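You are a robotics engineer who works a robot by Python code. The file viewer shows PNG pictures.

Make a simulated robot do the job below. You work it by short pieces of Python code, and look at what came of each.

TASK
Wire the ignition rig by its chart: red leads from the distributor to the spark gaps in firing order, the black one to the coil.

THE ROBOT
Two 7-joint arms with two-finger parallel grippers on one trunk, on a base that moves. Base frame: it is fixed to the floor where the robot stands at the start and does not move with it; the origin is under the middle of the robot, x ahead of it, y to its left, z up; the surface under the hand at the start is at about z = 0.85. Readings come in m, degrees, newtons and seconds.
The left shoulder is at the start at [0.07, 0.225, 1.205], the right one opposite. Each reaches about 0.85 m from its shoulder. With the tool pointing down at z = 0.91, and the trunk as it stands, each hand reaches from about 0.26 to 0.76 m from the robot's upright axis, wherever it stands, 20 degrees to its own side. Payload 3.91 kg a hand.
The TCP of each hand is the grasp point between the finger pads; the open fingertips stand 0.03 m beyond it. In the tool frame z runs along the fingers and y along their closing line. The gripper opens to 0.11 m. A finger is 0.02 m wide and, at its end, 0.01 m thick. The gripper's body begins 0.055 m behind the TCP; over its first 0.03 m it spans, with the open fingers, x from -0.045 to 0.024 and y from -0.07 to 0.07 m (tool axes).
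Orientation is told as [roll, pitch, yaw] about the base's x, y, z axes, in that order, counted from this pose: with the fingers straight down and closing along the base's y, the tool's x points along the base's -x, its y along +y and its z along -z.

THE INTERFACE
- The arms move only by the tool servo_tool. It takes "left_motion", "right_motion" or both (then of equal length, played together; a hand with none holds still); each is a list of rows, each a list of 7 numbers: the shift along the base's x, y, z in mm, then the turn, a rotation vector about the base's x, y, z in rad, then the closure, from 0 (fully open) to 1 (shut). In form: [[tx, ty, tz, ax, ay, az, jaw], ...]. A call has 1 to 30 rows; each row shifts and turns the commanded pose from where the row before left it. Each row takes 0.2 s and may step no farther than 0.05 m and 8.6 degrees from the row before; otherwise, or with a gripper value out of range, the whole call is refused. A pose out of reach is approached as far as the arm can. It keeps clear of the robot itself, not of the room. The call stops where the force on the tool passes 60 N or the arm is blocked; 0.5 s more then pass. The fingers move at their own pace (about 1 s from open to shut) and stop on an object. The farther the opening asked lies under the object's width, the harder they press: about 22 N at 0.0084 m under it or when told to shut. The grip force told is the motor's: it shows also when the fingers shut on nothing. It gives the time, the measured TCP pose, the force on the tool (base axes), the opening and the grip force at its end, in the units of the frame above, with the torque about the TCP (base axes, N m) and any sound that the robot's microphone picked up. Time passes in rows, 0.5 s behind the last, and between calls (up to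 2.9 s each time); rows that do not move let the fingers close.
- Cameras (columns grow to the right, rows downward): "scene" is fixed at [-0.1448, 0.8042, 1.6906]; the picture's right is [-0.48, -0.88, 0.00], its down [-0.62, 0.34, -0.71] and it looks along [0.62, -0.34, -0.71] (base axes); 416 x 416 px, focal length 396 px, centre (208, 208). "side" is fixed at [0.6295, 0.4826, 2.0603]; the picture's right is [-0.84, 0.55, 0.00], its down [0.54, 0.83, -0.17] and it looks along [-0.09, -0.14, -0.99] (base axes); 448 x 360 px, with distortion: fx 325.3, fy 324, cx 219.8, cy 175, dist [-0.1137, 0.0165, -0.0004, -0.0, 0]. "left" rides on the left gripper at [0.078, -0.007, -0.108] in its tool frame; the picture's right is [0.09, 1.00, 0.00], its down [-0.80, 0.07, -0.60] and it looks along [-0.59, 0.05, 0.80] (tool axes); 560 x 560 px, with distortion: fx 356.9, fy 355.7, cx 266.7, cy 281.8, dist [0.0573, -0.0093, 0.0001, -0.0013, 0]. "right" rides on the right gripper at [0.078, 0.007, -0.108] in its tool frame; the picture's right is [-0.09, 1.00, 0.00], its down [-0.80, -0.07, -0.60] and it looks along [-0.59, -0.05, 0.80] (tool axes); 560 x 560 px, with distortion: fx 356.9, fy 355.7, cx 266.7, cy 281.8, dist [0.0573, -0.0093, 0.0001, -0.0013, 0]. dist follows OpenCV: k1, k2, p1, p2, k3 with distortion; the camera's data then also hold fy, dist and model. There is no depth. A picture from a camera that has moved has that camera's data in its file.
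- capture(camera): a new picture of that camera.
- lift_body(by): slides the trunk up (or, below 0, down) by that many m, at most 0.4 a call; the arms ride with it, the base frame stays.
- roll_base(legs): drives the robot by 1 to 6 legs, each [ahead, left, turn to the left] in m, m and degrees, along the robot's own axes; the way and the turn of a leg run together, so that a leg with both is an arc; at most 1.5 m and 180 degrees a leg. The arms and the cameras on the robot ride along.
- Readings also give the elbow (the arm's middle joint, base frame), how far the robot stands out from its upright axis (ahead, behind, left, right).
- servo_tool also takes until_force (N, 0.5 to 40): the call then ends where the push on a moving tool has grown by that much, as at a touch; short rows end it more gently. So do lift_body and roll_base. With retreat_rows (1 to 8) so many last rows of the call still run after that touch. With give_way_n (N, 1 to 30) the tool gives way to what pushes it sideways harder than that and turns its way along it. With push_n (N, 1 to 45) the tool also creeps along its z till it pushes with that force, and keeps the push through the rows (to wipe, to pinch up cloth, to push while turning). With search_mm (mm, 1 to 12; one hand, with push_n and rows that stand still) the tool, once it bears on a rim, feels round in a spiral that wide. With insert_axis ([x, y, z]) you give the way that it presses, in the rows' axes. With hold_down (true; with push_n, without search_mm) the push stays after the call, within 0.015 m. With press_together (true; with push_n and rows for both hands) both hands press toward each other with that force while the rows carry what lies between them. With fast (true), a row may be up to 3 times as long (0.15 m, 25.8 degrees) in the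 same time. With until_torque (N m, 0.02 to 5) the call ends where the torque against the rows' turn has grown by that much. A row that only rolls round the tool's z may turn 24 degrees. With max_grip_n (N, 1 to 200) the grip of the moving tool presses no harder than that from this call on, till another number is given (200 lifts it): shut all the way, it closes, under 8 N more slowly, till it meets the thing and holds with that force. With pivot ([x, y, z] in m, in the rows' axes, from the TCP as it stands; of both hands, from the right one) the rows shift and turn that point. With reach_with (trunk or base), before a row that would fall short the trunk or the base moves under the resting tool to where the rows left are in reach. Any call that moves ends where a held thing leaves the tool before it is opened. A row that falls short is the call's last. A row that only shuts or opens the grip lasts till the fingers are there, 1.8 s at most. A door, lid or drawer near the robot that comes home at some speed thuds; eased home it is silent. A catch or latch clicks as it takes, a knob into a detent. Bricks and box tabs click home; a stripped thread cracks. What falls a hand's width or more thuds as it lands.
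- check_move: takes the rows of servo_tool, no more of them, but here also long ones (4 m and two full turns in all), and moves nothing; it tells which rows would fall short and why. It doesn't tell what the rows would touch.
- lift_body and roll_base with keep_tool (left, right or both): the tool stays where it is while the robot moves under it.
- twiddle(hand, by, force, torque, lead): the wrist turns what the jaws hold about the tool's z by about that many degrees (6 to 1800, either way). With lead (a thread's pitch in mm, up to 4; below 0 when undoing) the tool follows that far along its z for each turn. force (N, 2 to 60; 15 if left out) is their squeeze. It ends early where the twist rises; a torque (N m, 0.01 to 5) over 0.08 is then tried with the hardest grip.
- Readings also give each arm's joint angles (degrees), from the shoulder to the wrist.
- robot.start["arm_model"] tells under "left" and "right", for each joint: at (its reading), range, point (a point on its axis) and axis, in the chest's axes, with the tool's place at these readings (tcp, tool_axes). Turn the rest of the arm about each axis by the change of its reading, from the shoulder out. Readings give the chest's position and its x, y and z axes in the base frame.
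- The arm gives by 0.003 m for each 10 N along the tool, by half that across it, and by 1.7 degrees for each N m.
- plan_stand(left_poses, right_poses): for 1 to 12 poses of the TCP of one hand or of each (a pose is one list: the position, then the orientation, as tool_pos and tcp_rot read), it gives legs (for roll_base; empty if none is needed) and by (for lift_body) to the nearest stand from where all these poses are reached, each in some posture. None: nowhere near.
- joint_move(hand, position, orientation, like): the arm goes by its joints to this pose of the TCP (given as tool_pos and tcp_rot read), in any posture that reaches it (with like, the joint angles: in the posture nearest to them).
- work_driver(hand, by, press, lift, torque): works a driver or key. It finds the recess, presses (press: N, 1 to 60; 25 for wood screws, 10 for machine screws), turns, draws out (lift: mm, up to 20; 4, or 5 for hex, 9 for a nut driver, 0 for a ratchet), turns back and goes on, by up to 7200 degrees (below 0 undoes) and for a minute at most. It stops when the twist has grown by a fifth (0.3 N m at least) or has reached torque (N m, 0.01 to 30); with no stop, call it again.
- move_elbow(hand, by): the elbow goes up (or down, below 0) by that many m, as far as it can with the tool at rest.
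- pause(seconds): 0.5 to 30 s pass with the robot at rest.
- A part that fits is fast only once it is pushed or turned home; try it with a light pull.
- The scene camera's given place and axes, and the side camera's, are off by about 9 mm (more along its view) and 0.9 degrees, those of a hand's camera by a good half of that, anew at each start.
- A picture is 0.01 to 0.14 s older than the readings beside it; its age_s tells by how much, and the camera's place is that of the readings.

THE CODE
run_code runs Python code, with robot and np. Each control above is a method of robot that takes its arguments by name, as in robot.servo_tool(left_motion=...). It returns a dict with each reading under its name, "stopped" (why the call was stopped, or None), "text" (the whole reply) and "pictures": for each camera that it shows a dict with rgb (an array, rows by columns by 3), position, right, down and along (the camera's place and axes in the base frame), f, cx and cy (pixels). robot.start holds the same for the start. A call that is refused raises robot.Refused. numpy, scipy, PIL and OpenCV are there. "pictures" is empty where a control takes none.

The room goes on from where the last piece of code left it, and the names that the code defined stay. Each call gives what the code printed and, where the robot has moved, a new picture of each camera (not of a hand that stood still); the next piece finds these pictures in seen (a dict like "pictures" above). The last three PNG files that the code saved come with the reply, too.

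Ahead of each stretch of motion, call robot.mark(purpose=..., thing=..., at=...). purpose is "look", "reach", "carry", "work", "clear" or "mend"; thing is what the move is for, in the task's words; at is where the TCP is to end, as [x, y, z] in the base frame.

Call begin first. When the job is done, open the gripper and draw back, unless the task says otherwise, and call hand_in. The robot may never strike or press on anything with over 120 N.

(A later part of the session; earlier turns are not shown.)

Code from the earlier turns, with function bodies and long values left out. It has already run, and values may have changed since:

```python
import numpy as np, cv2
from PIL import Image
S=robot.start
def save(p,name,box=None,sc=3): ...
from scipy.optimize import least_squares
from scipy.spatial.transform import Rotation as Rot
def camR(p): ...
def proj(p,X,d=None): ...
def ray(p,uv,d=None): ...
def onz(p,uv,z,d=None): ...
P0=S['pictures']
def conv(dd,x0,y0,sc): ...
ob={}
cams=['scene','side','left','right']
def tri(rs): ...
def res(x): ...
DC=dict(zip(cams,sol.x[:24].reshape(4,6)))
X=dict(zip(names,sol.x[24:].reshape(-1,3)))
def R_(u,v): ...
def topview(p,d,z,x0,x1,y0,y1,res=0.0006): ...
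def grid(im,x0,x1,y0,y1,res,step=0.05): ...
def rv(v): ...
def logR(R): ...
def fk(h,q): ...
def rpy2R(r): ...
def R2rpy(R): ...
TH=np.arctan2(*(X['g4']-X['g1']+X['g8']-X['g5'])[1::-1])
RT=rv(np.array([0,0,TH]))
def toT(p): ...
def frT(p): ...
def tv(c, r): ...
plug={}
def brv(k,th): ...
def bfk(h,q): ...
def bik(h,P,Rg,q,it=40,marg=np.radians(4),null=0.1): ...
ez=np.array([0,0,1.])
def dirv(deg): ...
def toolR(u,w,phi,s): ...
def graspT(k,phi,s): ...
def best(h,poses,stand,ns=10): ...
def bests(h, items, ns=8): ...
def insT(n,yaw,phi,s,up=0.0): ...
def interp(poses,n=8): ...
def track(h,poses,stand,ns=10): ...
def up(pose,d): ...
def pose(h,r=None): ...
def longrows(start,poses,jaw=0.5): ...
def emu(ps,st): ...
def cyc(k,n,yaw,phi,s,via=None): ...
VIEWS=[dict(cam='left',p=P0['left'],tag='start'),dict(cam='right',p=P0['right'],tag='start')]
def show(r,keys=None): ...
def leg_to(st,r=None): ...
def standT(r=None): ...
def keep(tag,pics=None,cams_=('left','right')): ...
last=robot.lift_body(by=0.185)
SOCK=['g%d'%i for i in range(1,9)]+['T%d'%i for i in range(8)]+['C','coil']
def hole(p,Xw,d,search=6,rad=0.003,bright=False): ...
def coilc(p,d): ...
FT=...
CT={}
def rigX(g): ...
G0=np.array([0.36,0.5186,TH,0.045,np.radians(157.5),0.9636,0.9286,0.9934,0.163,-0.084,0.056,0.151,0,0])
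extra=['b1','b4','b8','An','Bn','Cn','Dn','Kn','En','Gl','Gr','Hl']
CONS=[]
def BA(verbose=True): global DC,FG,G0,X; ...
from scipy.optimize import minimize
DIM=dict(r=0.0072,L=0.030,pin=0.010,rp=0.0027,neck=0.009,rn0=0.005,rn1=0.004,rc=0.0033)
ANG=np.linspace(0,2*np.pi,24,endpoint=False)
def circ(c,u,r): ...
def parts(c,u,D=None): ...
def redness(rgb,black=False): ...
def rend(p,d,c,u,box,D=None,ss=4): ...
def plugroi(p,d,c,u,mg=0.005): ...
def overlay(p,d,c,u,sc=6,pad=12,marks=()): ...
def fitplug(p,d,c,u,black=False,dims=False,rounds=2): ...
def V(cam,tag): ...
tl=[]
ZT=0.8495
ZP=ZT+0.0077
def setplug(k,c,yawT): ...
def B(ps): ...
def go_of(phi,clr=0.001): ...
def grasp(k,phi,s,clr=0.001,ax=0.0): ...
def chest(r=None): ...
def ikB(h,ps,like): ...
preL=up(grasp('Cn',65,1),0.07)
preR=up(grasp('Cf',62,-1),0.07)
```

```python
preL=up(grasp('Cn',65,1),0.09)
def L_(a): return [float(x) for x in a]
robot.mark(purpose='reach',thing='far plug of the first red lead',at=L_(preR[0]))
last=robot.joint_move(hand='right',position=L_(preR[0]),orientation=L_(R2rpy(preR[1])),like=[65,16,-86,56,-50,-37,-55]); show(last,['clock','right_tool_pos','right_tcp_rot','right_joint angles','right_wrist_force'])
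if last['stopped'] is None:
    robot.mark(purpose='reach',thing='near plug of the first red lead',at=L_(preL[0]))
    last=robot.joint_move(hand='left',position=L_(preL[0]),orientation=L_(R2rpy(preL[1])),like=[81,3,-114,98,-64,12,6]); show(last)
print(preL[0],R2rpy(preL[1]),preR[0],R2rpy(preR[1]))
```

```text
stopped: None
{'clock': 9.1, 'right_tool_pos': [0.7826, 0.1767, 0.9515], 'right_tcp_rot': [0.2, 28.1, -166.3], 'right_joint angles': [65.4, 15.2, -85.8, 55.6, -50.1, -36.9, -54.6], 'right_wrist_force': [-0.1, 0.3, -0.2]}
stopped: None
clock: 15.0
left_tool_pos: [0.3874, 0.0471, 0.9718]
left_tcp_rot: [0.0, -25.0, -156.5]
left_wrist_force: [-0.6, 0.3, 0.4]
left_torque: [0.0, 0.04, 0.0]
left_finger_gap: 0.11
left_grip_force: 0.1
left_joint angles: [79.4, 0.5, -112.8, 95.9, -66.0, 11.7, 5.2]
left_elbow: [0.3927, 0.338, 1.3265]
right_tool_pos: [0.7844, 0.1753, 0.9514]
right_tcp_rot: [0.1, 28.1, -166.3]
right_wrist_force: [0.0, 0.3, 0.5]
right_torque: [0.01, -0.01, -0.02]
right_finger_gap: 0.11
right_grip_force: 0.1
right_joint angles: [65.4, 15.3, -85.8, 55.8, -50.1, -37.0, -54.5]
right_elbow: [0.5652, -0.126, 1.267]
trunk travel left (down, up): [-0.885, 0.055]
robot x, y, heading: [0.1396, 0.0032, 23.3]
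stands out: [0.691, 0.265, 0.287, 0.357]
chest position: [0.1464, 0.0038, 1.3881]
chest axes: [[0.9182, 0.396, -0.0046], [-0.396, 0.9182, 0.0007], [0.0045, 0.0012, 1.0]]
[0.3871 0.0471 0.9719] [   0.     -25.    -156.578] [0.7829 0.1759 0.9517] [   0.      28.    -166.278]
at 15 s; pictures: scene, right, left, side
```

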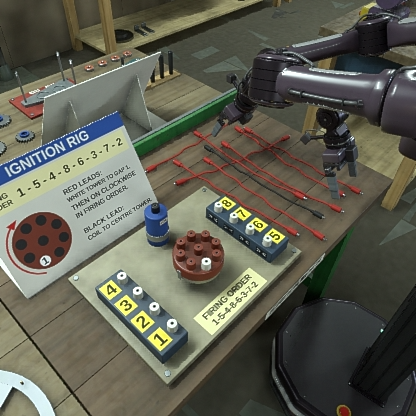

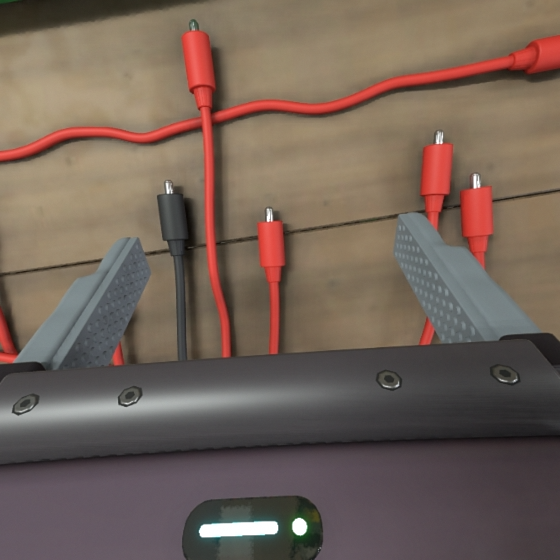

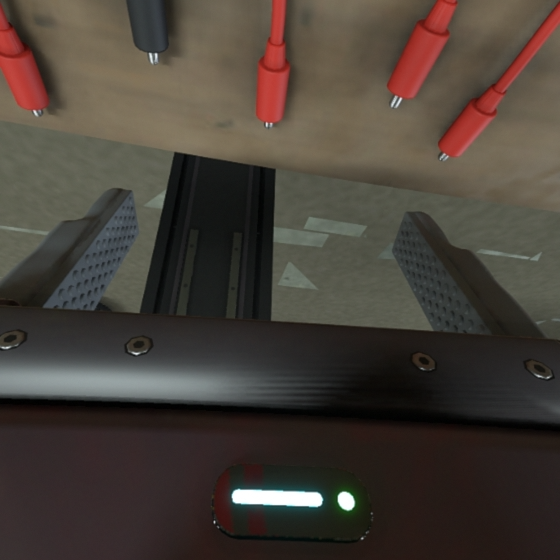

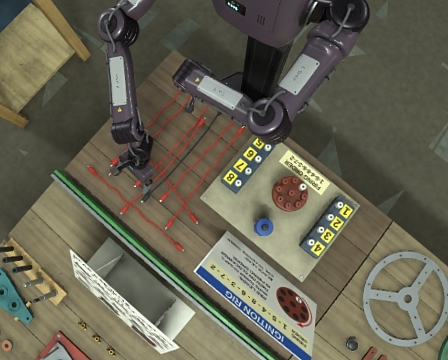

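```python
# camera mounts: nominal place, axes from the pictures; keep the fitted corrections equivalent
for h,sg in (('left',-1),('right',1)):
    CT[h]['position']=np.array([0.078,0.007*sg,-0.108])
def mkview(h,pic,rd,cmd=None,tag=''):
    Rc=camR(pic)@camR(CT[h]).T; U,_,Vt=np.linalg.svd(Rc); Rc=U@Vt
    R=rv(0.5*logR(Rc@rd[1].T))@rd[1]; ps=[rd[0],pic['position']-R@CT[h]['position']]
    if cmd is not None: ps.append(cmd[0])
    p=np.mean(ps,0); q=dict(pic); M=R@camR(CT[h]); q.update(position=p+R@CT[h]['position'],right=M[:,0],down=M[:,1],along=M[:,2])
    return dict(cam=h,p=q,pose=(p,R),tag=tag,ob={})
for v in VIEWS:
    w=mkview(v['cam'],v['p'],v['pose']); v['p']=w['p']; v['pose']=w['pose']
CMD={'left':preL,'right':preR}
for h in CMD: VIEWS.append(mkview(h,seen[h],pose(h),CMD[h],'preC'))
obsl=[('An','right','start'),('Bn','right','start'),('Cn','right','start'),('Kn','right','start'),('Dn','right','drive1'),('Dn','right','lift1'),('Gl','left','start'),('Gl','left','lift1'),
 ('An','left','preC'),('Bn','left','preC'),('Cn','left','preC'),('Cf','right','drive1'),('Cf','right','lift1'),('Cf','right','preC'),('Bf','right','lift1'),('Bf','right','preC'),('Af','right','lift1'),('Af','right','preC'),('Df','right','preC'),('Df','right','lift1'),('Kf','right','preC'),('Ef','right','lift1'),('Ef','right','drive1'),('Ef','left','lift1')]
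tl=[]; PY={}
for k,cam,tag in obsl:
    v=V(cam,tag); c,u=plug[k]; c=np.r_[c[:2],ZP]
    c,u,f,D=fitplug(v['p'],DC[cam],c,u,black=k[0]=='K',rounds=3); print(k,cam,tag,c,round(np.degrees(np.arctan2(*toT(u)[1::-1])),1),round(f,4))
    tl.append(cv2.resize(overlay(v['p'],DC[cam],c,u),(240,240),interpolation=cv2.INTER_AREA)); PY[(k,cam,tag)]=(c,u,f,proj(v['p'],c,DC[cam])[0])
Image.fromarray(np.vstack([np.hstack(tl[i:i+6]) for i in (0,6,12,18)])).save('a.png')
```

```text
An right start [ 0.4098 -0.066   0.8572] 179.2 0.0038
Bn right start [ 0.4245 -0.0107  0.8572] 178.9 0.0065
Cn right start [0.3766 0.0428 0.8572] -174.0 0.0046
Kn right start [0.3821 0.1082 0.8572] -177.7 0.03
Dn right drive1 [0.4713 0.1077 0.8572] -175.7 0.0113
Dn right lift1 [0.4717 0.1082 0.8572] -175.8 0.0158
Gl left start [0.6913 0.4035 0.8572] 75.1 0.0032
Gl left lift1 [0.6926 0.4068 0.8572] 71.7 0.0501
An left preC [ 0.4059 -0.0671  0.8572] 178.9 0.007
Bn left preC [ 0.4194 -0.0124  0.8572] -179.2 0.0052
Cn left preC [0.3728 0.0423 0.8572] -174.3 0.0067
Cf right drive1 [0.7945 0.1786 0.8572] -4.1 0.0047
Cf right lift1 [0.7958 0.179  0.8572] -3.9 0.006
Cf right preC [0.7954 0.1787 0.8572] -4.8 0.0106
Bf right lift1 [0.853  0.0886 0.8572] -6.8 0.0131
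Bf right preC [0.8527 0.0892 0.8572] -7.7 0.0074
Af right lift1 [0.8333 0.0606 0.8572] 0.5 0.0085
Af right preC [0.8328 0.061  0.8572] -1.0 0.0049
Df right preC [0.8911 0.2363 0.8572] -1.6 0.0076
Df right lift1 [0.8919 0.2364 0.8572] -0.4 0.0328
Kf right preC [0.8019 0.2419 0.8572] -3.6 0.014
Ef right lift1 [0.745  0.2779 0.8572] -1.7 0.0056
Ef right drive1 [0.7435 0.2772 0.8572] -2.2 0.0032
Ef left lift1 [0.7465 0.28   0.8572] -1.3 0.0039
at 15 s; pictures: a.png
```

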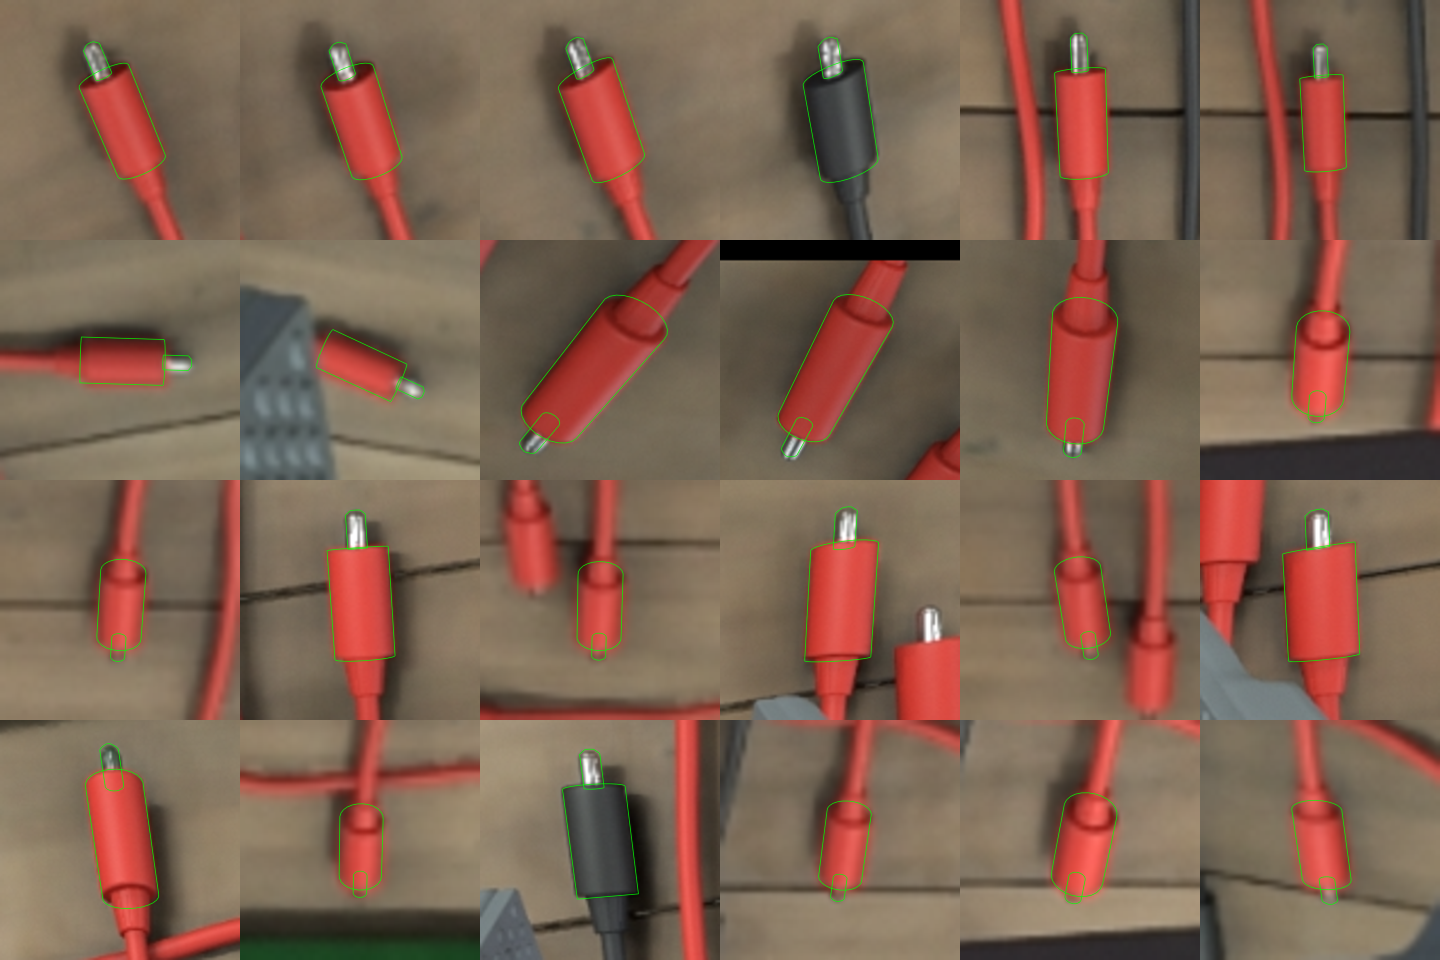

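```python
for (k,cam,tag),(c,u,f,uv) in PY.items():
    if f<0.02 and k not in ('Kf','Df','Gl'):
        V(cam,tag)['ob']['c'+k]=uv
        if 'c'+k not in extra: extra.append('c'+k); X['c'+k]=c
import inspect
def BA(verbose=True):
    global DC,X,G0,FG
    VV=[v for v in VIEWS if v.get('ob')]
    def unpack(x):
        D=dict(zip(cams,x[:24].reshape(4,6))); g=x[24:38]; fg=x[38:41]; E=x[41:41+3*len(extra)].reshape(-1,3); N=x[41+3*len(extra):].reshape(-1,6)
        Y=rigX(g); Y.update(zip(extra,E)); return D,g,fg,Y,N
    def res(x,rep=False):
        D,g,fg,Y,N=unpack(x); r=[]
        for i,c in enumerate(cams):
            s=(1 if i<2 else .55); r+=[D[c][:3]/(0.006*s),D[c][3:]/(0.009*s)]
        for c in ('scene','side'):
            ns=[n for n in ob[c] if n in Y]; e=proj(P0[c],np.array([Y[n] for n in ns]),D[c])-np.array([ob[c][n] for n in ns])
            r.append((e/np.array([0.4 if n in SOCK else 0.9 for n in ns])[:,None]).ravel())
        for h in FT:
            F=np.array([[fg[0],-fg[1],fg[2]],[-fg[0],-fg[1],fg[2]],[fg[0],fg[1],fg[2]],[-fg[0],fg[1],fg[2]]])
            e=proj(CT[h],F,D[h])-np.array(FT[h]); r.append(e.ravel()/0.6)
            if rep: print(h,'fingers',e.ravel())
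        r.append((fg-[0.01,0.055,0.03])/[0.001,0.0004,0.001])
        for v,nz in zip(VV,N):
            ns=list(v['ob']); d=D[v['cam']]+nz
            e=proj(v['p'],np.array([Y[n] for n in ns]),d)-np.array([v['ob'][n] for n in ns])
            r+=[(e/np.array([0.3 if n in SOCK else 0.6 if n[0]=='c' else 1.5 for n in ns])[:,None]).ravel(),nz[:3]/0.0005,nz[3:]/0.001]
            if rep: print(v['cam'],v['tag'],len(ns),'rms',np.sqrt((e**2).mean()).round(2),nz)
        for grp in (extra[:3],extra[3:]):
            z=np.array([Y[n][2] for n in grp]); r.append((z-z.mean())/0.0003)
        for n,pp,sg in CONS: r.append((Y[n]-pp)/sg)
        return np.concatenate(r)
    x0=np.r_[np.concatenate([DC[c] for c in cams]),G0,[0.01,0.055,0.03],np.concatenate([X[n] for n in extra]),np.zeros(6*len(VV))]
    sol=least_squares(res,x0,loss='soft_l1',f_scale=2.0,x_scale=0.001,max_nfev=25)
    DC,G0,FG,Y,N=unpack(sol.x); X=dict(X); X.update(Y)
    for v,nz in zip(VV,N): v['nz']=nz
    if verbose:
        res(sol.x,True); sd=np.sqrt(np.diag(np.linalg.inv(sol.jac.T@sol.jac)))
        print('cost',sol.cost,DC,'\nG',G0,'\nsd',sd[24:38],'\nfg',FG,'plug z',X['Cn'][2],sd[41+3*5+2],'board',X['b1'][2])
BA()
for n in extra[12:]: print(n,X[n])
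```

```text
left fingers [ 0.2677  0.1906 -0.2226 -0.1448  0.5188  0.8267 -0.9545 -1.2399]
right fingers [ 0.1567 -0.9206 -0.0871 -0.0101 -0.0152 -0.0538 -0.0009  1.8955]
left start 13 rms 0.27 [-0.      0.0001 -0.0005 -0.      0.0003 -0.    ]
right start 8 rms 0.3 [ 0.     -0.0003 -0.0001  0.0004  0.      0.0001]
left drive1 15 rms 0.08 [ 0.0001  0.0003  0.0003 -0.0005 -0.      0.0001]
right drive1 3 rms 0.1 [ 0.      0.0001 -0.0001 -0.0001  0.0001  0.0001]
left lift1 17 rms 0.08 [-0.     -0.0002  0.0002  0.0001 -0.0003  0.0001]
right lift1 8 rms 0.08 [-0.0002 -0.0002  0.      0.0002 -0.0002 -0.0006]
left preC 3 rms 0.17 [ 0.0002 -0.0001 -0.0002  0.0001  0.0002  0.    ]
right preC 3 rms 0.02 [-0.      0.0001  0.     -0.0001 -0.      0.    ]
cost 38.35215320903084 {'scene': array([ 0.0064,  0.0029, -0.0008, -0.0094,  0.0215, -0.02  ]), 'side': array([-0.0017, -0.0001,  0.0019, -0.0075,  0.001 , -0.0022]), 'left': array([-0.0008,  0.0051,  0.0049, -0.0072, -0.0021,  0.0041]), 'right': array([-0.0005, -0.0013, -0.002 ,  0.0062, -0.0036,  0.0042])} 
G [ 0.3613  0.5181  0.3045  0.0451  2.7492  0.9641  0.9296  0.9932  0.1632 -0.0843  0.0561  0.1507  0.0001  0.0001] 
sd [0.0006 0.0005 0.0018 0.0001 0.0013 0.0013 0.0013 0.0015 0.0003 0.0002 0.0001 0.0005 0.0003 0.0002] 
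fg [0.0096 0.0557 0.0294] plug z 0.8580518014169373 0.0012600670004026691 board 0.8698096489864247
cAn [ 0.4088 -0.0657  0.858 ]
cBn [ 0.4225 -0.0108  0.8582]
cCn [0.3757 0.0434 0.858 ]
cDn [0.4706 0.1074 0.8581]
cCf [0.7948 0.1789 0.8581]
cBf [0.8525 0.0887 0.858 ]
cAf [0.8326 0.0603 0.8581]
cEf [0.7438 0.2782 0.858 ]
at 15 s; pictures: none, as the robot has not moved
```

```python
from scipy.interpolate import CubicSpline, PchipInterpolator
from scipy.spatial.transform import RotationSpline
ZT=0.850; ZP=0.8578
for k in ('An','Bn','Cn','Dn','Cf','Bf','Af','Ef'):
    us=[u for (kk,_,_),(c,u,f,uv) in PY.items() if kk==k]; u=np.mean(us,0); plug[k]=(np.r_[X['c'+k][:2],ZP],u/np.linalg.norm(u))
for k,key in (('Kn',('Kn','right','start')),('Kf',('Kf','right','preC')),('Df',('Df','right','preC')),('Gl',('Gl','left','start'))): plug[k]=(np.r_[PY[key][0][:2],ZP],PY[key][1])
JAW={'left':0.0,'right':0.0}
def jw(gap): return float(np.clip(1-gap/0.11,0,1))
def dense(start,wps,n=200):
    P=np.array([start[0]]+[w[0] for w in wps]); Rs=[start[1]]+[w[1] for w in wps]
    d=[max(np.linalg.norm(P[i+1]-P[i])/0.04,np.linalg.norm(logR(Rs[i+1]@Rs[i].T))/np.radians(7),1e-3) for i in range(len(wps))]
    return P,Rs,np.array(d)
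def mkpath(spec,speed=1.0,nmin=2,ease=True):
    # spec: hand -> list of way poses (equal count); smooth path through them, both hands in step
    dd={h:dense(CMD[h],w) for h,w in spec.items()}
    d=np.max([v[2] for v in dd.values()],0); s=np.r_[0,np.cumsum(d)]; out={}
    ss=np.linspace(0,s[-1],400); F={}
    for h,(P,Rs,_) in dd.items():
        fp=PchipInterpolator(s,P,axis=0); qs=Rot.from_matrix(np.array(Rs)).as_quat()
        for i in range(1,len(qs)):
            if qs[i]@qs[i-1]<0: qs[i]*=-1
        F[h]=(fp,PchipInterpolator(s,qs,axis=0))
    cost=np.zeros(399)
    for h,(fp,fq) in F.items():
        r=Rot.from_quat(fq(ss)); cost=np.maximum(cost,np.maximum(np.linalg.norm(np.diff(fp(ss),axis=0),axis=1)/0.042,(r[1:]*r[:-1].inv()).magnitude()/np.radians(7.8)))
    c=np.r_[0,np.cumsum(cost+1e-9)]; n=max(nmin,int(np.ceil(c[-1]/speed)))
    while True:
        w=np.ones(n)
        if ease and n>=4: w[0]=0.5; w[-1]=0.35; w[-2]=0.75
        if c[-1]/w.sum()<=speed*1.001: break
        n+=1
    t=np.interp(np.cumsum(w)/w.sum()*c[-1],c,ss)
    for h,(fp,fq) in F.items(): out[h]=[(fp(x),Rot.from_quat(fq(x)).as_matrix()) for x in t]
    return out
def torows(h,poses,jaw=None,start=None):
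    n=len(poses); j=JAW[h] if jaw is None else jaw; j=np.broadcast_to(j,n); p0,Ra=start or CMD[h]; rows=[]
    for (p,R),jj in zip(poses,j): rows.append([float(x) for x in [*((p-p0)*1000),*logR(R@Ra.T),jj]]); p0,Ra=p,R
    return rows
def brief(r,hs=('left','right')):
    print('t',r.get('clock'),'stopped:',r['stopped'],{k:v for k,v in r.items() if k not in S and k!='pictures'})
    for h in hs:
        p,R=pose(h,r); print(' ',h,p,'off cmd mm',np.round((p-CMD[h][0])*1000,1),'deg',np.round(np.degrees(logR(R@CMD[h][1].T)),1),'F',r[h+'_wrist_force'],'gap',r[h+'_finger_gap'],r[h+'_grip_force'],'q',np.round(r[h+'_joint angles']))
def run(paths,jaws=None,quiet=False,**kw):
    global last
    jaws=jaws or {}; rows={h:torows(h,p,jaws.get(h)) for h,p in paths.items()}; n=len(next(iter(rows.values())))
    k=int(np.ceil(n/30)); m=int(np.ceil(n/k))
    for i in range(0,n,m):
        last=robot.servo_tool(**{h+'_motion':r[i:i+m] for h,r in rows.items()},**kw)
        for h in paths: CMD[h]=paths[h][min(i+m,n)-1]; JAW[h]=rows[h][min(i+m,n)-1][6]
        if last['stopped']: break
    if not quiet: brief(last,list(paths))
    return last
def chk(spec):
    return robot.check_move(**{h+'_motion':longrows(CMD[h],w,0.8) for h,w in spec.items()})['text']
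HELD={}
def ins(n,yaw,phi,s,up_=0.0):
    R=toolR(-ez,frT(dirv(yaw)),phi,s); return X[n]+ez*(0.014+up_)-go_of(phi)*R[:,2],R
def mid(a,b,t,posT): return (frT(posT),rv(logR(b[1]@a[1].T)*t)@a[1])
gL=grasp('Cn',65,1); gR=grasp('Cf',62,-1); eL=ins('T3',-10,65,1,0.05); eR=ins('g8',80,62,-1,0.05)
WL=[gL,up(gL,frT([0.01,0,0.08])),mid(gL,eL,0.35,(0.44,0.13,1.04)),mid(gL,eL,0.75,(0.47,0.31,1.06)),eL,ins('T3',-10,65,1)]
WR=[gR,up(gR,frT([-0.02,0,0.08])),mid(gR,eR,0.35,(0.72,0.03,1.03)),mid(gR,eR,0.75,(0.63,0.12,1.04)),eR,ins('g8',80,62,-1)]
print(chk({'left':WL,'right':WR}))
```

```text
every row is in reach
at 15 s; pictures: scene, side
```

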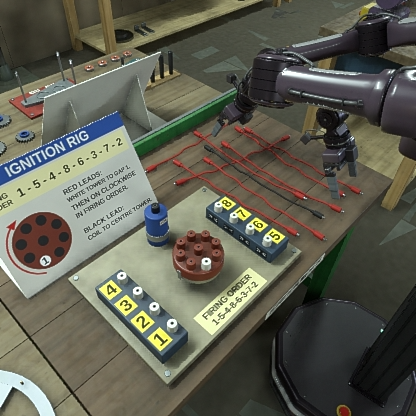

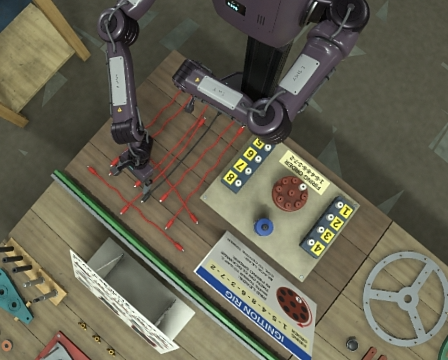

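```python
robot.mark(purpose='reach',thing='both plugs of the first red lead',at=L_(gL[0]))
run(mkpath({'left':[up(gL,0.003)],'right':[up(gR,0.003)]},speed=0.3),{'left':jw(0.032),'right':jw(0.030)})
def resync(h):
    CMD[h]=(pose(h)[0],CMD[h][1])
for h in ('left','right'):
    z0=CMD[h][0][2]
    run({h:[up(CMD[h],-0.001*(i+1)) for i in range(8)]},until_force=2.5); print(last['text'][:400]); print(z0,pose(h)[0][2],(gL if h=='left' else gR)[0][2]-0.001)
```

```text
t 17.9 stopped: None {"left joints allow a turn about the tool's z of": [190.0, -190.0], "right joints allow a turn about the tool's z of": [200.0, -160.0]}
  left [0.3858 0.0486 0.8857] off cmd mm [-0.5  0.6  0.2] deg [0.  0.3 0. ] F [-0.3, -0.3, 0.1] gap 0.0322 0.0 q [  70.   -4. -121.   82.  -60.    9.   -3.]
  right [0.7834 0.1761 0.8865] off cmd mm [1.3 0.2 1.2] deg [-0.2  0.3  0.1] F [0.0, 0.8, 0.1] gap 0.0302 0.1 q [ 61.   9. -90.  43. -40. -32. -61.]
t 19.6 stopped: stopped in row 6 (left hand): the force on the tool changed by as much as was asked; the commanded pose now lies on the row's line, as far along as the tool got {"left joints allow a turn about the tool's z of": [190.0, -190.0], 'stopped in row 6 (left hand)': "the force on the tool changed by as much as was asked; the commanded pose now lies on the row's line, as far along as the tool got"}
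  left [0.3872 0.0478 0.8826] off cmd mm [ 0.9 -0.2  5.1] deg [0.  0.3 0. ] F [0.1, 0.5, 0.2] gap 0.0322 0.0 q [  70.   -4. -121.   81.  -60.    9.   -3.]
clock: 19.6
left_tool_pos: [0.3872, 0.0478, 0.8826]
left_tcp_rot: [-0.2, -25.3, -156.4]
left_wrist_force: [0.1, 0.5, 0.2]
left_torque: [0.0, 0.01, -0.01]
left_finger_gap: 0.0322
left_grip_force: 0.0
left_joint angles: [70.0, -4.1, -120.8, 81.3, -59.8, 9.4, -3.2]
left_elbow: [0.3859, 0.313, 1.2788]
right_tool_pos: [0.7834, 0.1763, 0.8863]
right_tcp_rot: [0.1, 27.7, -166.5]
right_wrist_force: [0.1, 
0.8855154162285065 0.8826 0.8815154162285065
t 21.8 stopped: stopped in row 8 (right hand): the force on the tool changed by as much as was asked; the commanded pose now lies on the row's line, as far along as the tool got {"right joints allow a turn about the tool's z of": [200.0, -160.0], 'stopped in row 8 (right hand)': "the force on the tool changed by as much as was asked; the commanded pose now lies on the row's line, as far along as the tool got"}
  right [0.7825 0.1765 0.8819] off cmd mm [0.4 0.6 4.6] deg [-0.1  0.3  0.2] F [0.0, -0.7, 1.1] gap 0.03 0.1 q [ 60.   8. -90.  41. -39. -32. -61.]
clock: 21.8
left_tool_pos: [0.3871, 0.0477, 0.8826]
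left_tcp_rot: [-0.2, -25.3, -156.4]
left_wrist_force: [0.7, 0.6, -0.4]
left_torque: [-0.02, -0.01, 0.01]
left_finger_gap: 0.0322
left_grip_force: 0.0
left_joint angles: [69.9, -4.1, -120.8, 81.3, -59.8, 9.4, -3.3]
left_elbow: [0.3859, 0.313, 1.2788]
right_tool_pos: [0.7825, 0.1765, 0.8819]
right_tcp_rot: [0.0, 27.7, -166.4]
right_wrist_force: [0.
0.8852831434136267 0.8819 0.8812831434136267
at 22 s; pictures: scene, right, left, side
```

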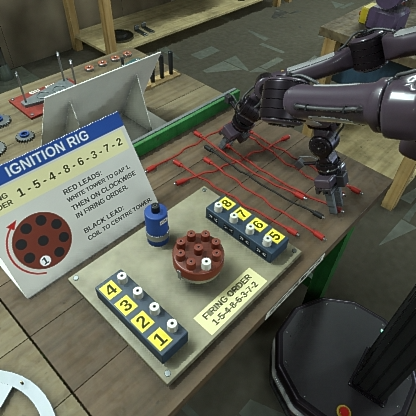

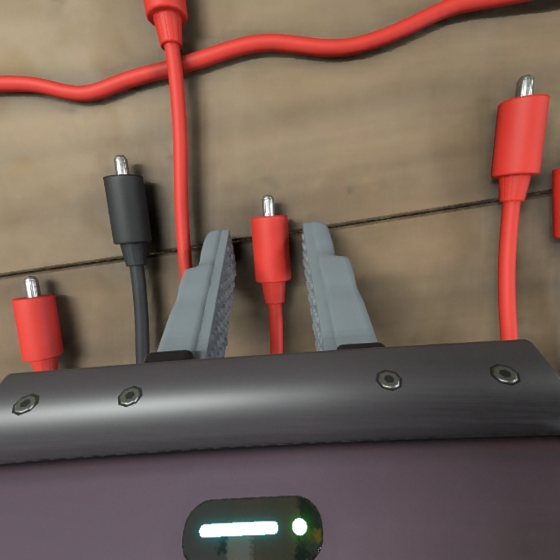

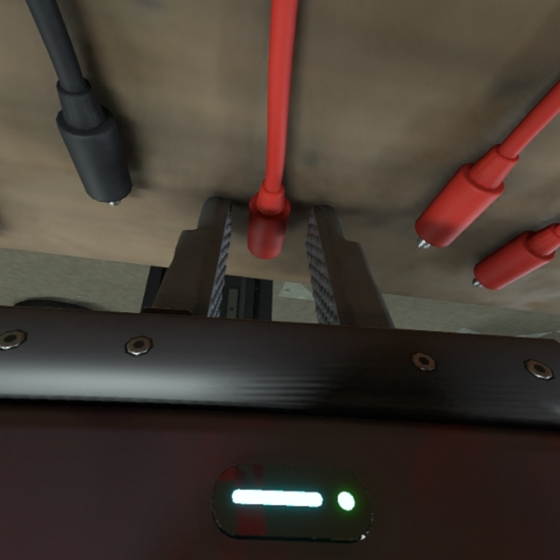

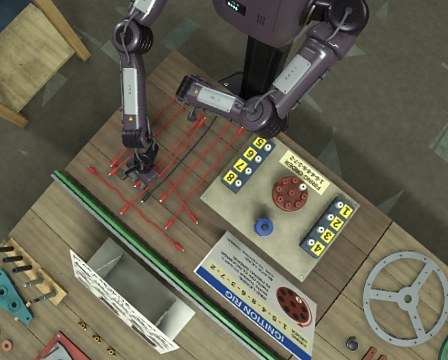

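```python
CMD['left']=(np.r_[CMD['left'][0][:2],0.8822],CMD['left'][1]); CMD['right']=(np.r_[CMD['right'][0][:2],0.8812],CMD['right'][1])
robot.mark(purpose='reach',thing='both plugs of the first red lead',at=L_(gL[0]))
run({h:[up(CMD[h],0.0003)] for h in CMD},{'left':1.0,'right':1.0})
```

```text
t 22.8 stopped: None {"left joints allow a turn about the tool's z of": [190.0, -190.0], "right joints allow a turn about the tool's z of": [200.0, -160.0]}
  left [0.3867 0.0475 0.8829] off cmd mm [ 0.4 -0.5  0.4] deg [0.  0.3 0. ] F [-0.2, -0.4, -0.3] gap 0.0144 21.5 q [  70.   -4. -121.   81.  -60.   10.   -3.]
  right [0.783  0.1756 0.8811] off cmd mm [ 0.9 -0.3 -0.4] deg [-0.2  0.4  0.1] F [-2.1, -1.9, 1.1] gap 0.0148 21.5 q [ 60.   8. -90.  41. -39. -32. -61.]
at 23 s; pictures: scene, right, left, side
```

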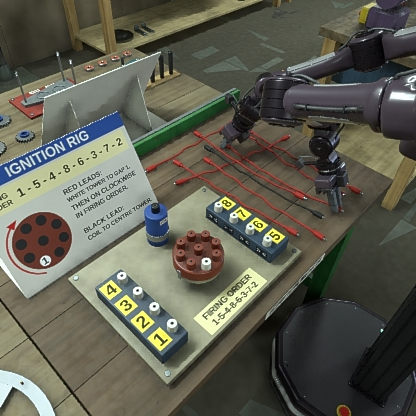

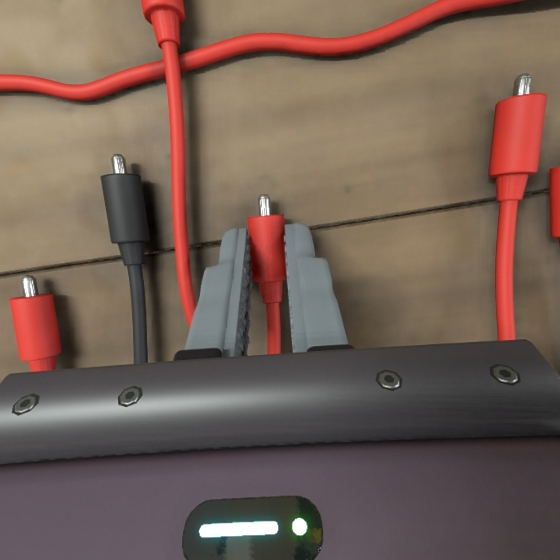

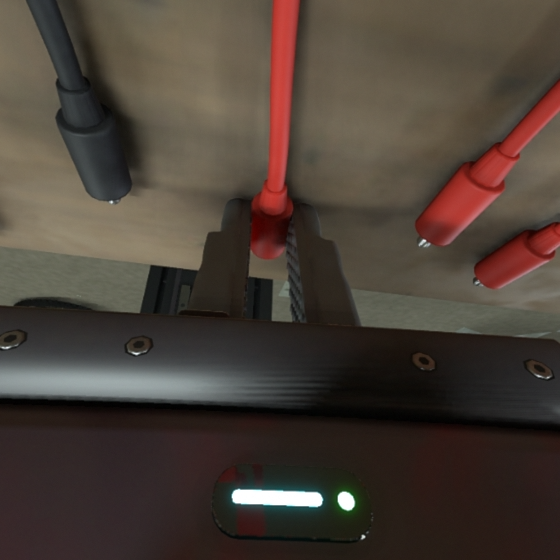

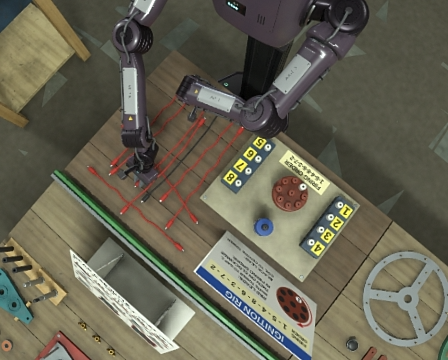

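```python
DIM.update(r=0.008); ZP=0.858
def view(h,tag='',pic=None,r=None):
    return mkview(h,pic or seen[h],pose(h,r),CMD[h],tag)
def inhand(h,k):
    v=view(h); c,u=plug[k]; c,u,f,D=fitplug(v['p'],DC[h],np.r_[c[:2],ZP],u,black=k[0]=='K',rounds=2); p,R=v['pose']
    ct=(c-p)@R; ut=u@R; print(h,'in hand',ct,ut,round(f,4)); ut[1]=0; ut/=np.linalg.norm(ut); HELD[h]=[ct,ut]
    return overlay(v['p'],DC[h],c,u,pad=25)
Image.fromarray(np.hstack([inhand('left','Cn'),inhand('right','Cf')])).save('a.png')
robot.mark(purpose='carry',thing='first red lead',at=L_(WL[2][0]))
run(mkpath({'left':WL[1:3],'right':WR[1:3]},speed=0.7))
```

```text
left in hand [ 0.0003 -0.0002  0.027 ] [-0.9042 -0.0053  0.4271] 0.0108
right in hand [ 0.0001 -0.0004  0.0266] [0.886  0.0048 0.4636] 0.0157
t 26.6 stopped: None {"left joints allow a turn about the tool's z of": [170.0, -180.0], "right joints allow a turn about the tool's z of": [230.0, -210.0]}
  left [0.3807 0.2576 1.0383] off cmd mm [ 0.7  0.5 -1.7] deg [0.2 0.4 0.3] F [0.0, -0.4, 0.7] gap 0.0144 22.0 q [  98.   43. -120.  134.  -64.  -18.   -9.]
  right [0.6773 0.2475 1.0311] off cmd mm [0.2 0.9 1.1] deg [0.3 0.1 0.2] F [0.2, 0.0, -0.5] gap 0.0148 21.6 q [ 62.  12. -61.  63. -74. -30. -15.]
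at 27 s; pictures: scene, right, left, side, a.png
```

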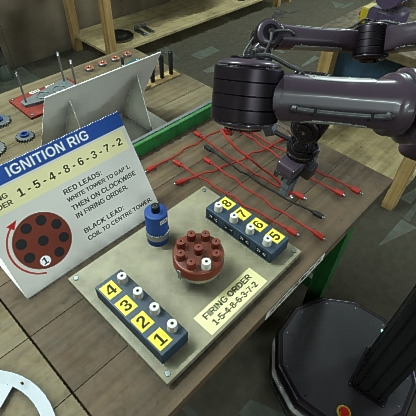

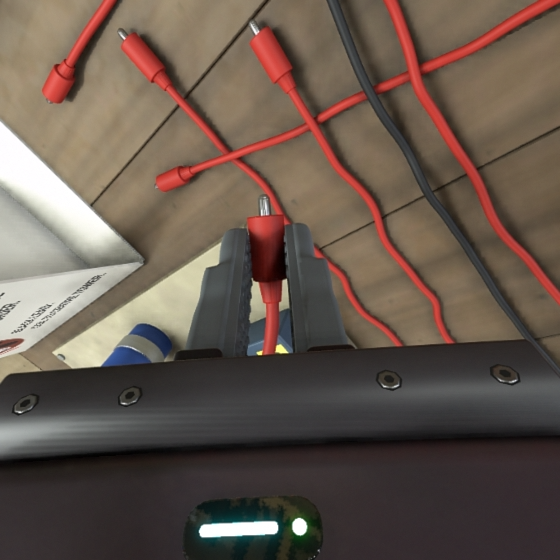

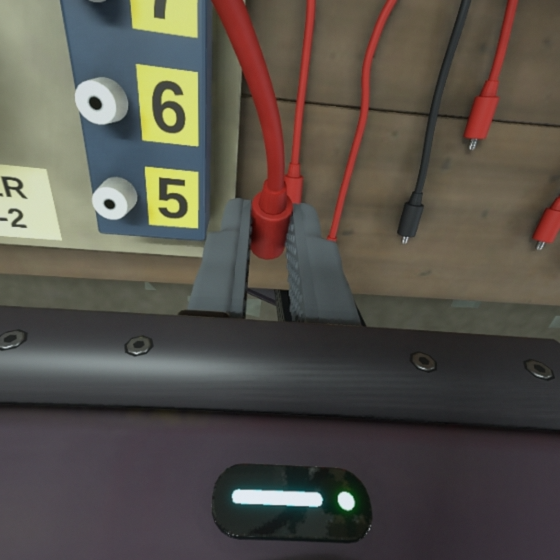

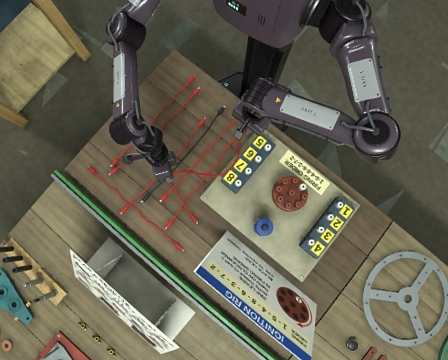

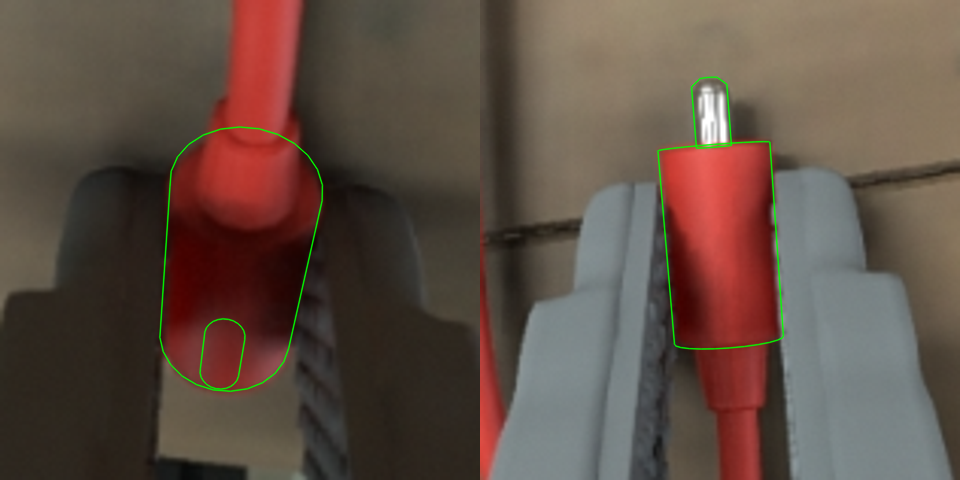

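```python
def plugpose(h,ps=None):
    p,R=ps or CMD[h]; return p+R@HELD[h][0],R@HELD[h][1]
def insH(h,n,yaw,up_=0.0,off=(0,0,0)):
    ct,ut=HELD[h]; wt=np.array([0,0,1.])-ut*ut[2]; wt/=np.linalg.norm(wt); w=frT(dirv(yaw))
    R=np.array([-ez,w,np.cross(-ez,w)]).T@np.array([ut,wt,np.cross(ut,wt)])
    return X[n]+np.array(off)+ez*(0.014+up_)-R@ct,R
for h in CMD: VIEWS.append(view(h,'mid1'))
eL=insH('left','T3',-10,0.035); eR=insH('right','g8',80,0.045)
robot.mark(purpose='carry',thing='first red lead',at=L_(eL[0]))
run(mkpath({'left':[WL[3],eL],'right':[WR[3],eR]},speed=0.7))
```

```text
t 30.5 stopped: None {"left joints allow a turn about the tool's z of": [60.0, -280.0], "right joints allow a turn about the tool's z of": [60.0, -270.0]}
  left [0.3713 0.5436 1.0252] off cmd mm [-0.3 -0.   0.8] deg [-0.1  0.1  0.2] F [-0.5, -0.2, 0.6] gap 0.0144 22.3 q [  67.   95. -128.  110.   33.    2. -109.]
  right [0.4911 0.3651 1.0004] off cmd mm [-1.9  0.9 -0.6] deg [ 0.2 -0.2  0.2] F [-0.1, 0.3, -0.4] gap 0.0148 21.7 q [ 21.   4. -45.  79. -38. -18.  16.]
at 30 s; pictures: scene, right, left, side
```

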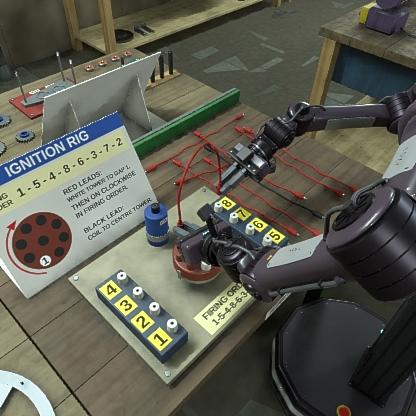

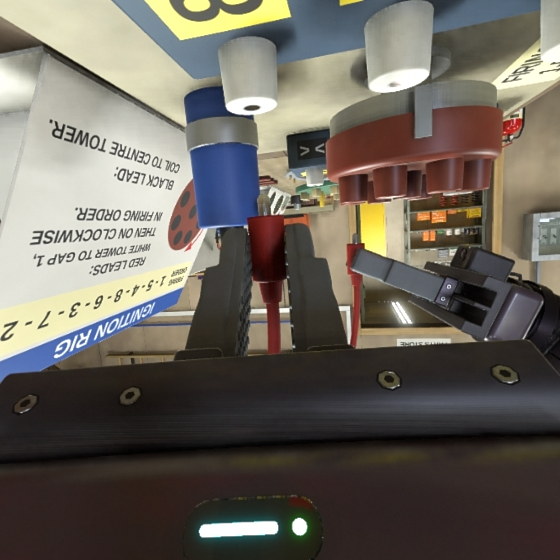

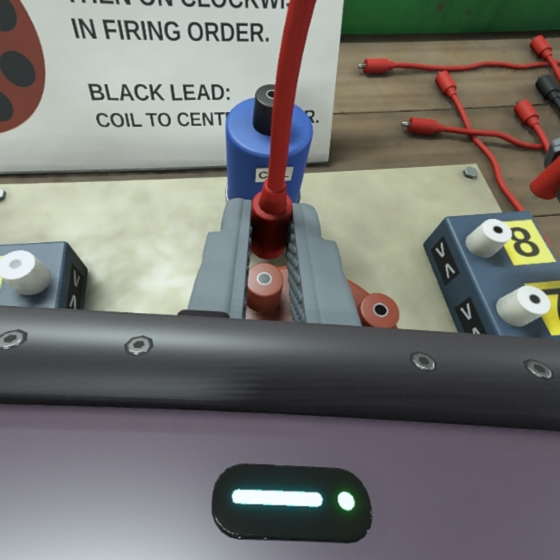

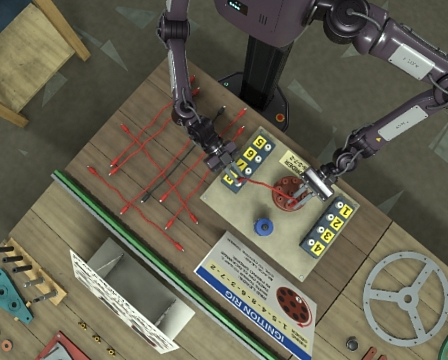

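```python
def addsock(v,names,search=4):
    tl=[]
    for n in names:
        o=hole(v['p'],X[n],DC[v['cam']],search=search)
        if o is None: continue
        v['ob'][n]=o[0]; tl.append(cv2.resize(o[2],(120,120))); print(v['cam'],n,'score',round(o[1]),'shift mm (table)',np.round(toT(o[3]-X[n])*1000,1))
    return np.hstack(tl)
vl=view('left','hov1'); vr=view('right','hov1')
a=addsock(vl,['T3','T4','g8','g7','g4']); b=addsock(vr,['g8','g7'])
VIEWS+= [vl,vr]
def ring(n,r): return X[n]+circ(np.zeros(3),ez,r)
def ovl(v,h,n,ps=None):
    c,u=plugpose(h,ps); return overlay(v['p'],DC[v['cam']],c,u,marks=[ring(n,0.0105),ring(n,0.003)])
Image.fromarray(np.hstack([a,b])).save('a.png')
Image.fromarray(np.hstack([ovl(vl,'left','T3',vl['pose']),ovl(vr,'left','T3',vl['pose']),ovl(vr,'right','g8',vr['pose'])])).save('b.png')
```

```text
left T3 score 32 shift mm (table) [ 0.4 -1.4  0. ]
left T4 score 1 shift mm (table) [1.9 0.  0. ]
left g8 score 165 shift mm (table) [ 0.8 -2.1  0. ]
left g7 score 149 shift mm (table) [ 0.6 -2.1  0. ]
left g4 score 45 shift mm (table) [ 0.4 -1.4  0. ]
right g8 score 148 shift mm (table) [1.7 3.4 0. ]
right g7 score 44 shift mm (table) [1.2 3.8 0. ]
at 30 s; pictures: a.png, b.png
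```

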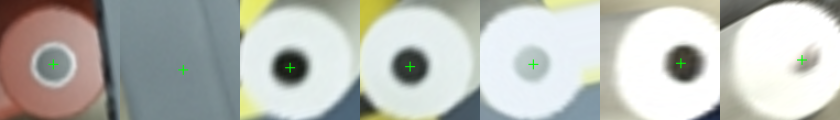

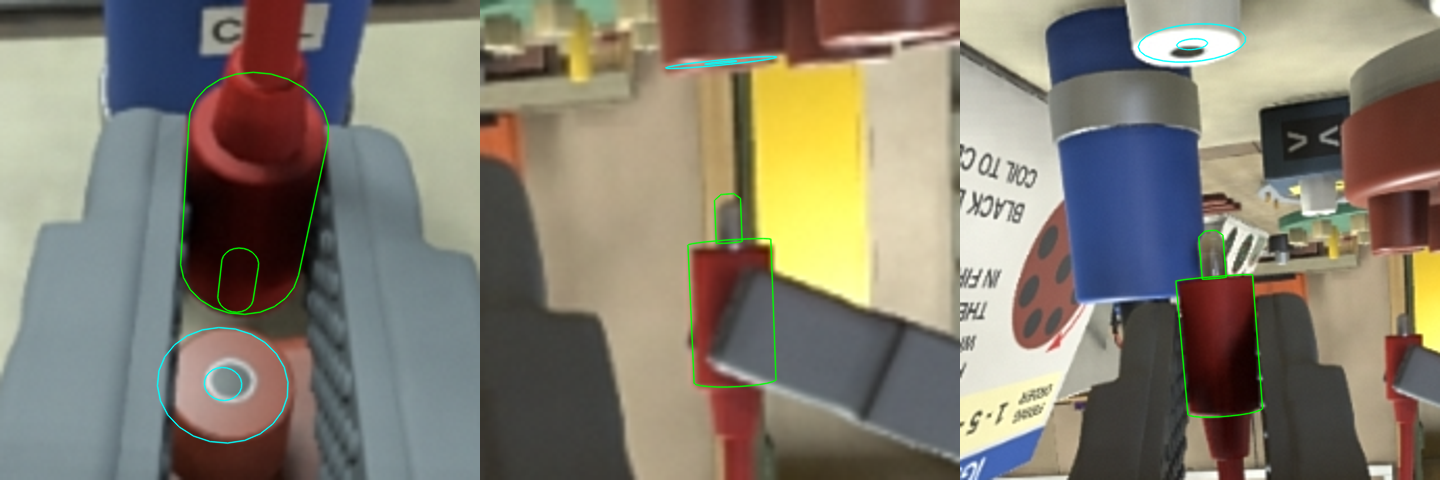

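```python
vl['ob'].pop('T4'); vr['ob'].pop('g7')
a=addsock(V('left','mid1'),['g5','g6'])
Xold=dict(X); BA()
for n in ('T3','g8','g5','g1','coil'): print(n,X[n],np.round(toT(X[n]-Xold[n])*1000,1))
def seenat(v,n):
    o=hole(v['p'],X[n],DC[v['cam']],search=4); return np.round(toT(o[3]-X[n])*1000,1)
print(seenat(vl,'T3'),seenat(vl,'g8'),seenat(vr,'g8'))
Image.fromarray(np.hstack([ovl(vl,'left','T3',vl['pose']),ovl(vr,'left','T3',vl['pose']),ovl(vr,'right','g8',vr['pose'])])).save('b.png')
```

```text
left g5 score 165 shift mm (table) [-0.1 -0.4  0. ]
left g6 score 165 shift mm (table) [-0.3 -0.3  0. ]
left fingers [ 0.3959  0.2571 -0.0603 -0.1567  0.6831  0.7528 -0.7794 -1.3554]
right fingers [ 0.0301 -0.7621 -0.1682  0.0799 -0.1288 -0.1137 -0.0714  1.7969]
left start 13 rms 0.24 [-0.0001  0.0003 -0.0006 -0.0002  0.0003 -0.0001]
right start 8 rms 0.29 [ 0.0001 -0.0002 -0.      0.0003  0.0001  0.0001]
left drive1 15 rms 0.08 [-0.0001  0.0004  0.0003 -0.0006 -0.0001 -0.0002]
right drive1 3 rms 0.08 [ 0.      0.0001 -0.     -0.0002  0.      0.0001]
left lift1 17 rms 0.07 [-0.0001 -0.0003  0.0003  0.0003 -0.0003 -0.0002]
right lift1 8 rms 0.08 [-0.0002 -0.0002  0.0001  0.0003 -0.0002 -0.0007]
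left preC 3 rms 0.17 [ 0.0002  0.     -0.0002 -0.      0.0003  0.0001]
right preC 3 rms 0.03 [ 0.0001  0.     -0.     -0.      0.0001  0.    ]
left mid1 2 rms 0.11 [ 0.     -0.0001 -0.0002  0.0001 -0.0001  0.    ]
left hov1 4 rms 0.05 [-0.0005 -0.0001  0.0001  0.     -0.0005  0.0005]
right hov1 1 rms 0.06 [ 0.0006 -0.0002 -0.0001  0.0001  0.0003  0.0002]
cost 41.62661433591836 {'scene': array([ 0.0066,  0.0022,  0.0001, -0.0093,  0.0215, -0.0194]), 'side': array([-0.0015, -0.0005,  0.0022, -0.0076,  0.0007, -0.0019]), 'left': array([-0.0007,  0.0049,  0.0045, -0.0085, -0.0031,  0.0044]), 'right': array([-0.0004, -0.0014, -0.0024,  0.0054, -0.0041,  0.0049])} 
G [ 0.3616  0.5177  0.3041  0.0451  2.749   0.9649  0.9305  0.9941  0.163  -0.0841  0.056   0.1505  0.0002  0.    ] 
sd [0.0003 0.0004 0.0013 0.0001 0.0013 0.0006 0.0005 0.0009 0.0002 0.0002 0.0001 0.0005 0.0003 0.0001] 
fg [0.0096 0.0559 0.0295] plug z 0.8585170902411243 0.0009502816041052803 board 0.8707517789044383
T3 [0.3962 0.5466 0.9649] [ 0.1 -0.5  0.8]
g8 [0.4904 0.3873 0.9305] [ 0.  -0.3  0.9]
g5 [0.3302 0.337  0.9305] [ 0.2 -0.3  0.9]
g1 [0.2325 0.6481 0.9305] [ 0.4 -0.7  0.9]
coil [0.5052 0.5629 0.9941] [-0.  -0.5  0.9]
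[-0.2 -0.8  0. ] [-0.1 -0.8  0. ] [1.1 0.9 0. ]
at 30 s; pictures: b.png
```

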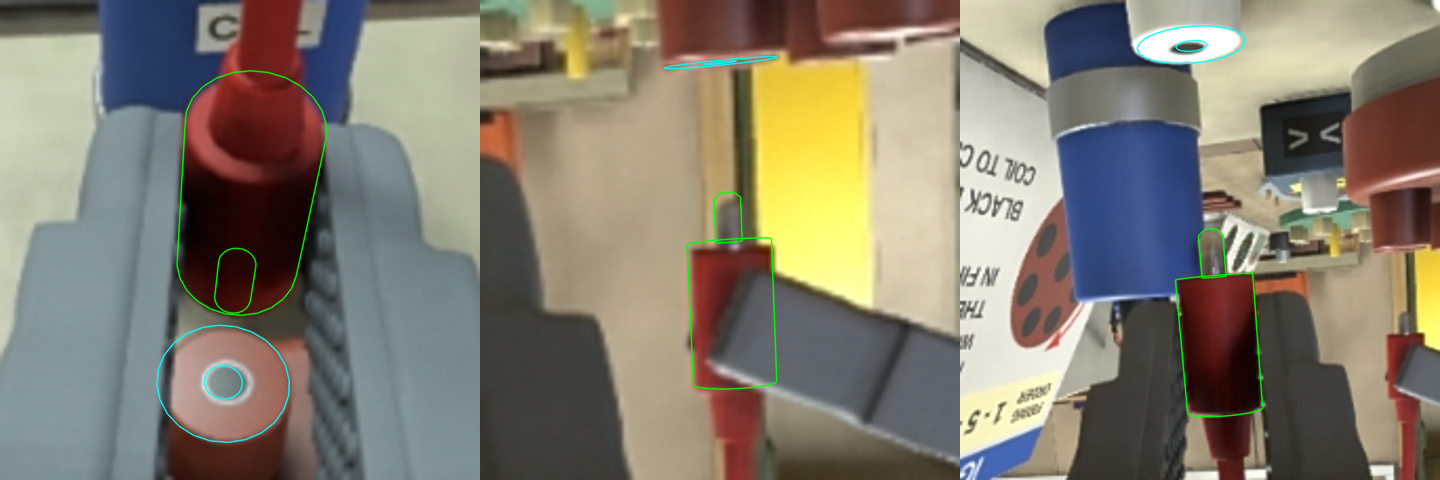

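```python
for h in HELD: HELD[h][0][1]=0
def corr(v,h,n,usehole=True):
    c,u=plugpose(h,v['pose']); tip=c+u*0.02; s=X[n]
    if usehole: s=hole(v['p'],X[n],DC[v['cam']],search=4)[3]
    d=s-tip; return np.r_[d[:2],0], c[2]-0.014-X[n][2]
d,hh=corr(vl,'left','T3'); print(toT(d)*1000,hh)
def depth(h,n): # boot face above the socket's top, mm
    return round((plugpose(h,pose(h))[0][2]-0.014-X[n][2])*1000,1)
a=up(CMD['left'],d+ez*(0.013-hh))
robot.mark(purpose='carry',thing='red lead into distributor tower T3',at=L_(a[0]-ez*0.013))
path=[up(CMD['left'],d*0.7-ez*0.009),up(CMD['left'],d-ez*0.017),a]+[up(a,-0.0015*(i+1)) for i in range(10)]
run({'left':path},until_force=4); print(depth('left','T3')); print(last['text'][-600:])
```

```text
[ 0.1216 -1.096   0.    ] 0.03432214388719168
t 33.2 stopped: stopped in row 10 (left hand): the force on the tool changed by as much as was asked; the commanded pose now lies on the row's line, as far along as the tool got {"left joints allow a turn about the tool's z of": [60.0, -270.0], 'stopped in row 10 (left hand)': "the force on the tool changed by as much as was asked; the commanded pose now lies on the row's line, as far along as the tool got"}
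  left [0.3733 0.5438 0.9962] off cmd mm [1.2 1.2 8.1] deg [-0.  -0.4 -0. ] F [0.5, 0.1, -0.5] gap 0.0144 22.4 q [  64.   88. -131.  105.   40.    1. -106.]
6.2
_force: 22.4
right_joint angles: [20.9, 4.2, -45.0, 78.9, -38.2, -18.2, 15.9]
right_elbow: [0.4074, -0.1355, 1.1153]
left joints allow a turn about the tool's z of: [60.0, -270.0]
trunk travel left (down, up): [-0.886, 0.054]
robot x, y, heading: [0.1396, 0.0032, 23.3]
stands out: [0.51, 0.265, 0.588, 0.305]
chest position: [0.1425, 0.0063, 1.3905]
chest axes: [[0.9182, 0.396, -0.003], [-0.396, 0.9182, -0.0022], [0.0019, 0.0032, 1.0]]
stopped in row 10 (left hand): the force on the tool changed by as much as was asked; the commanded pose now lies on the row's line, as far along as the tool got
at 33 s; pictures: scene, left, side
```

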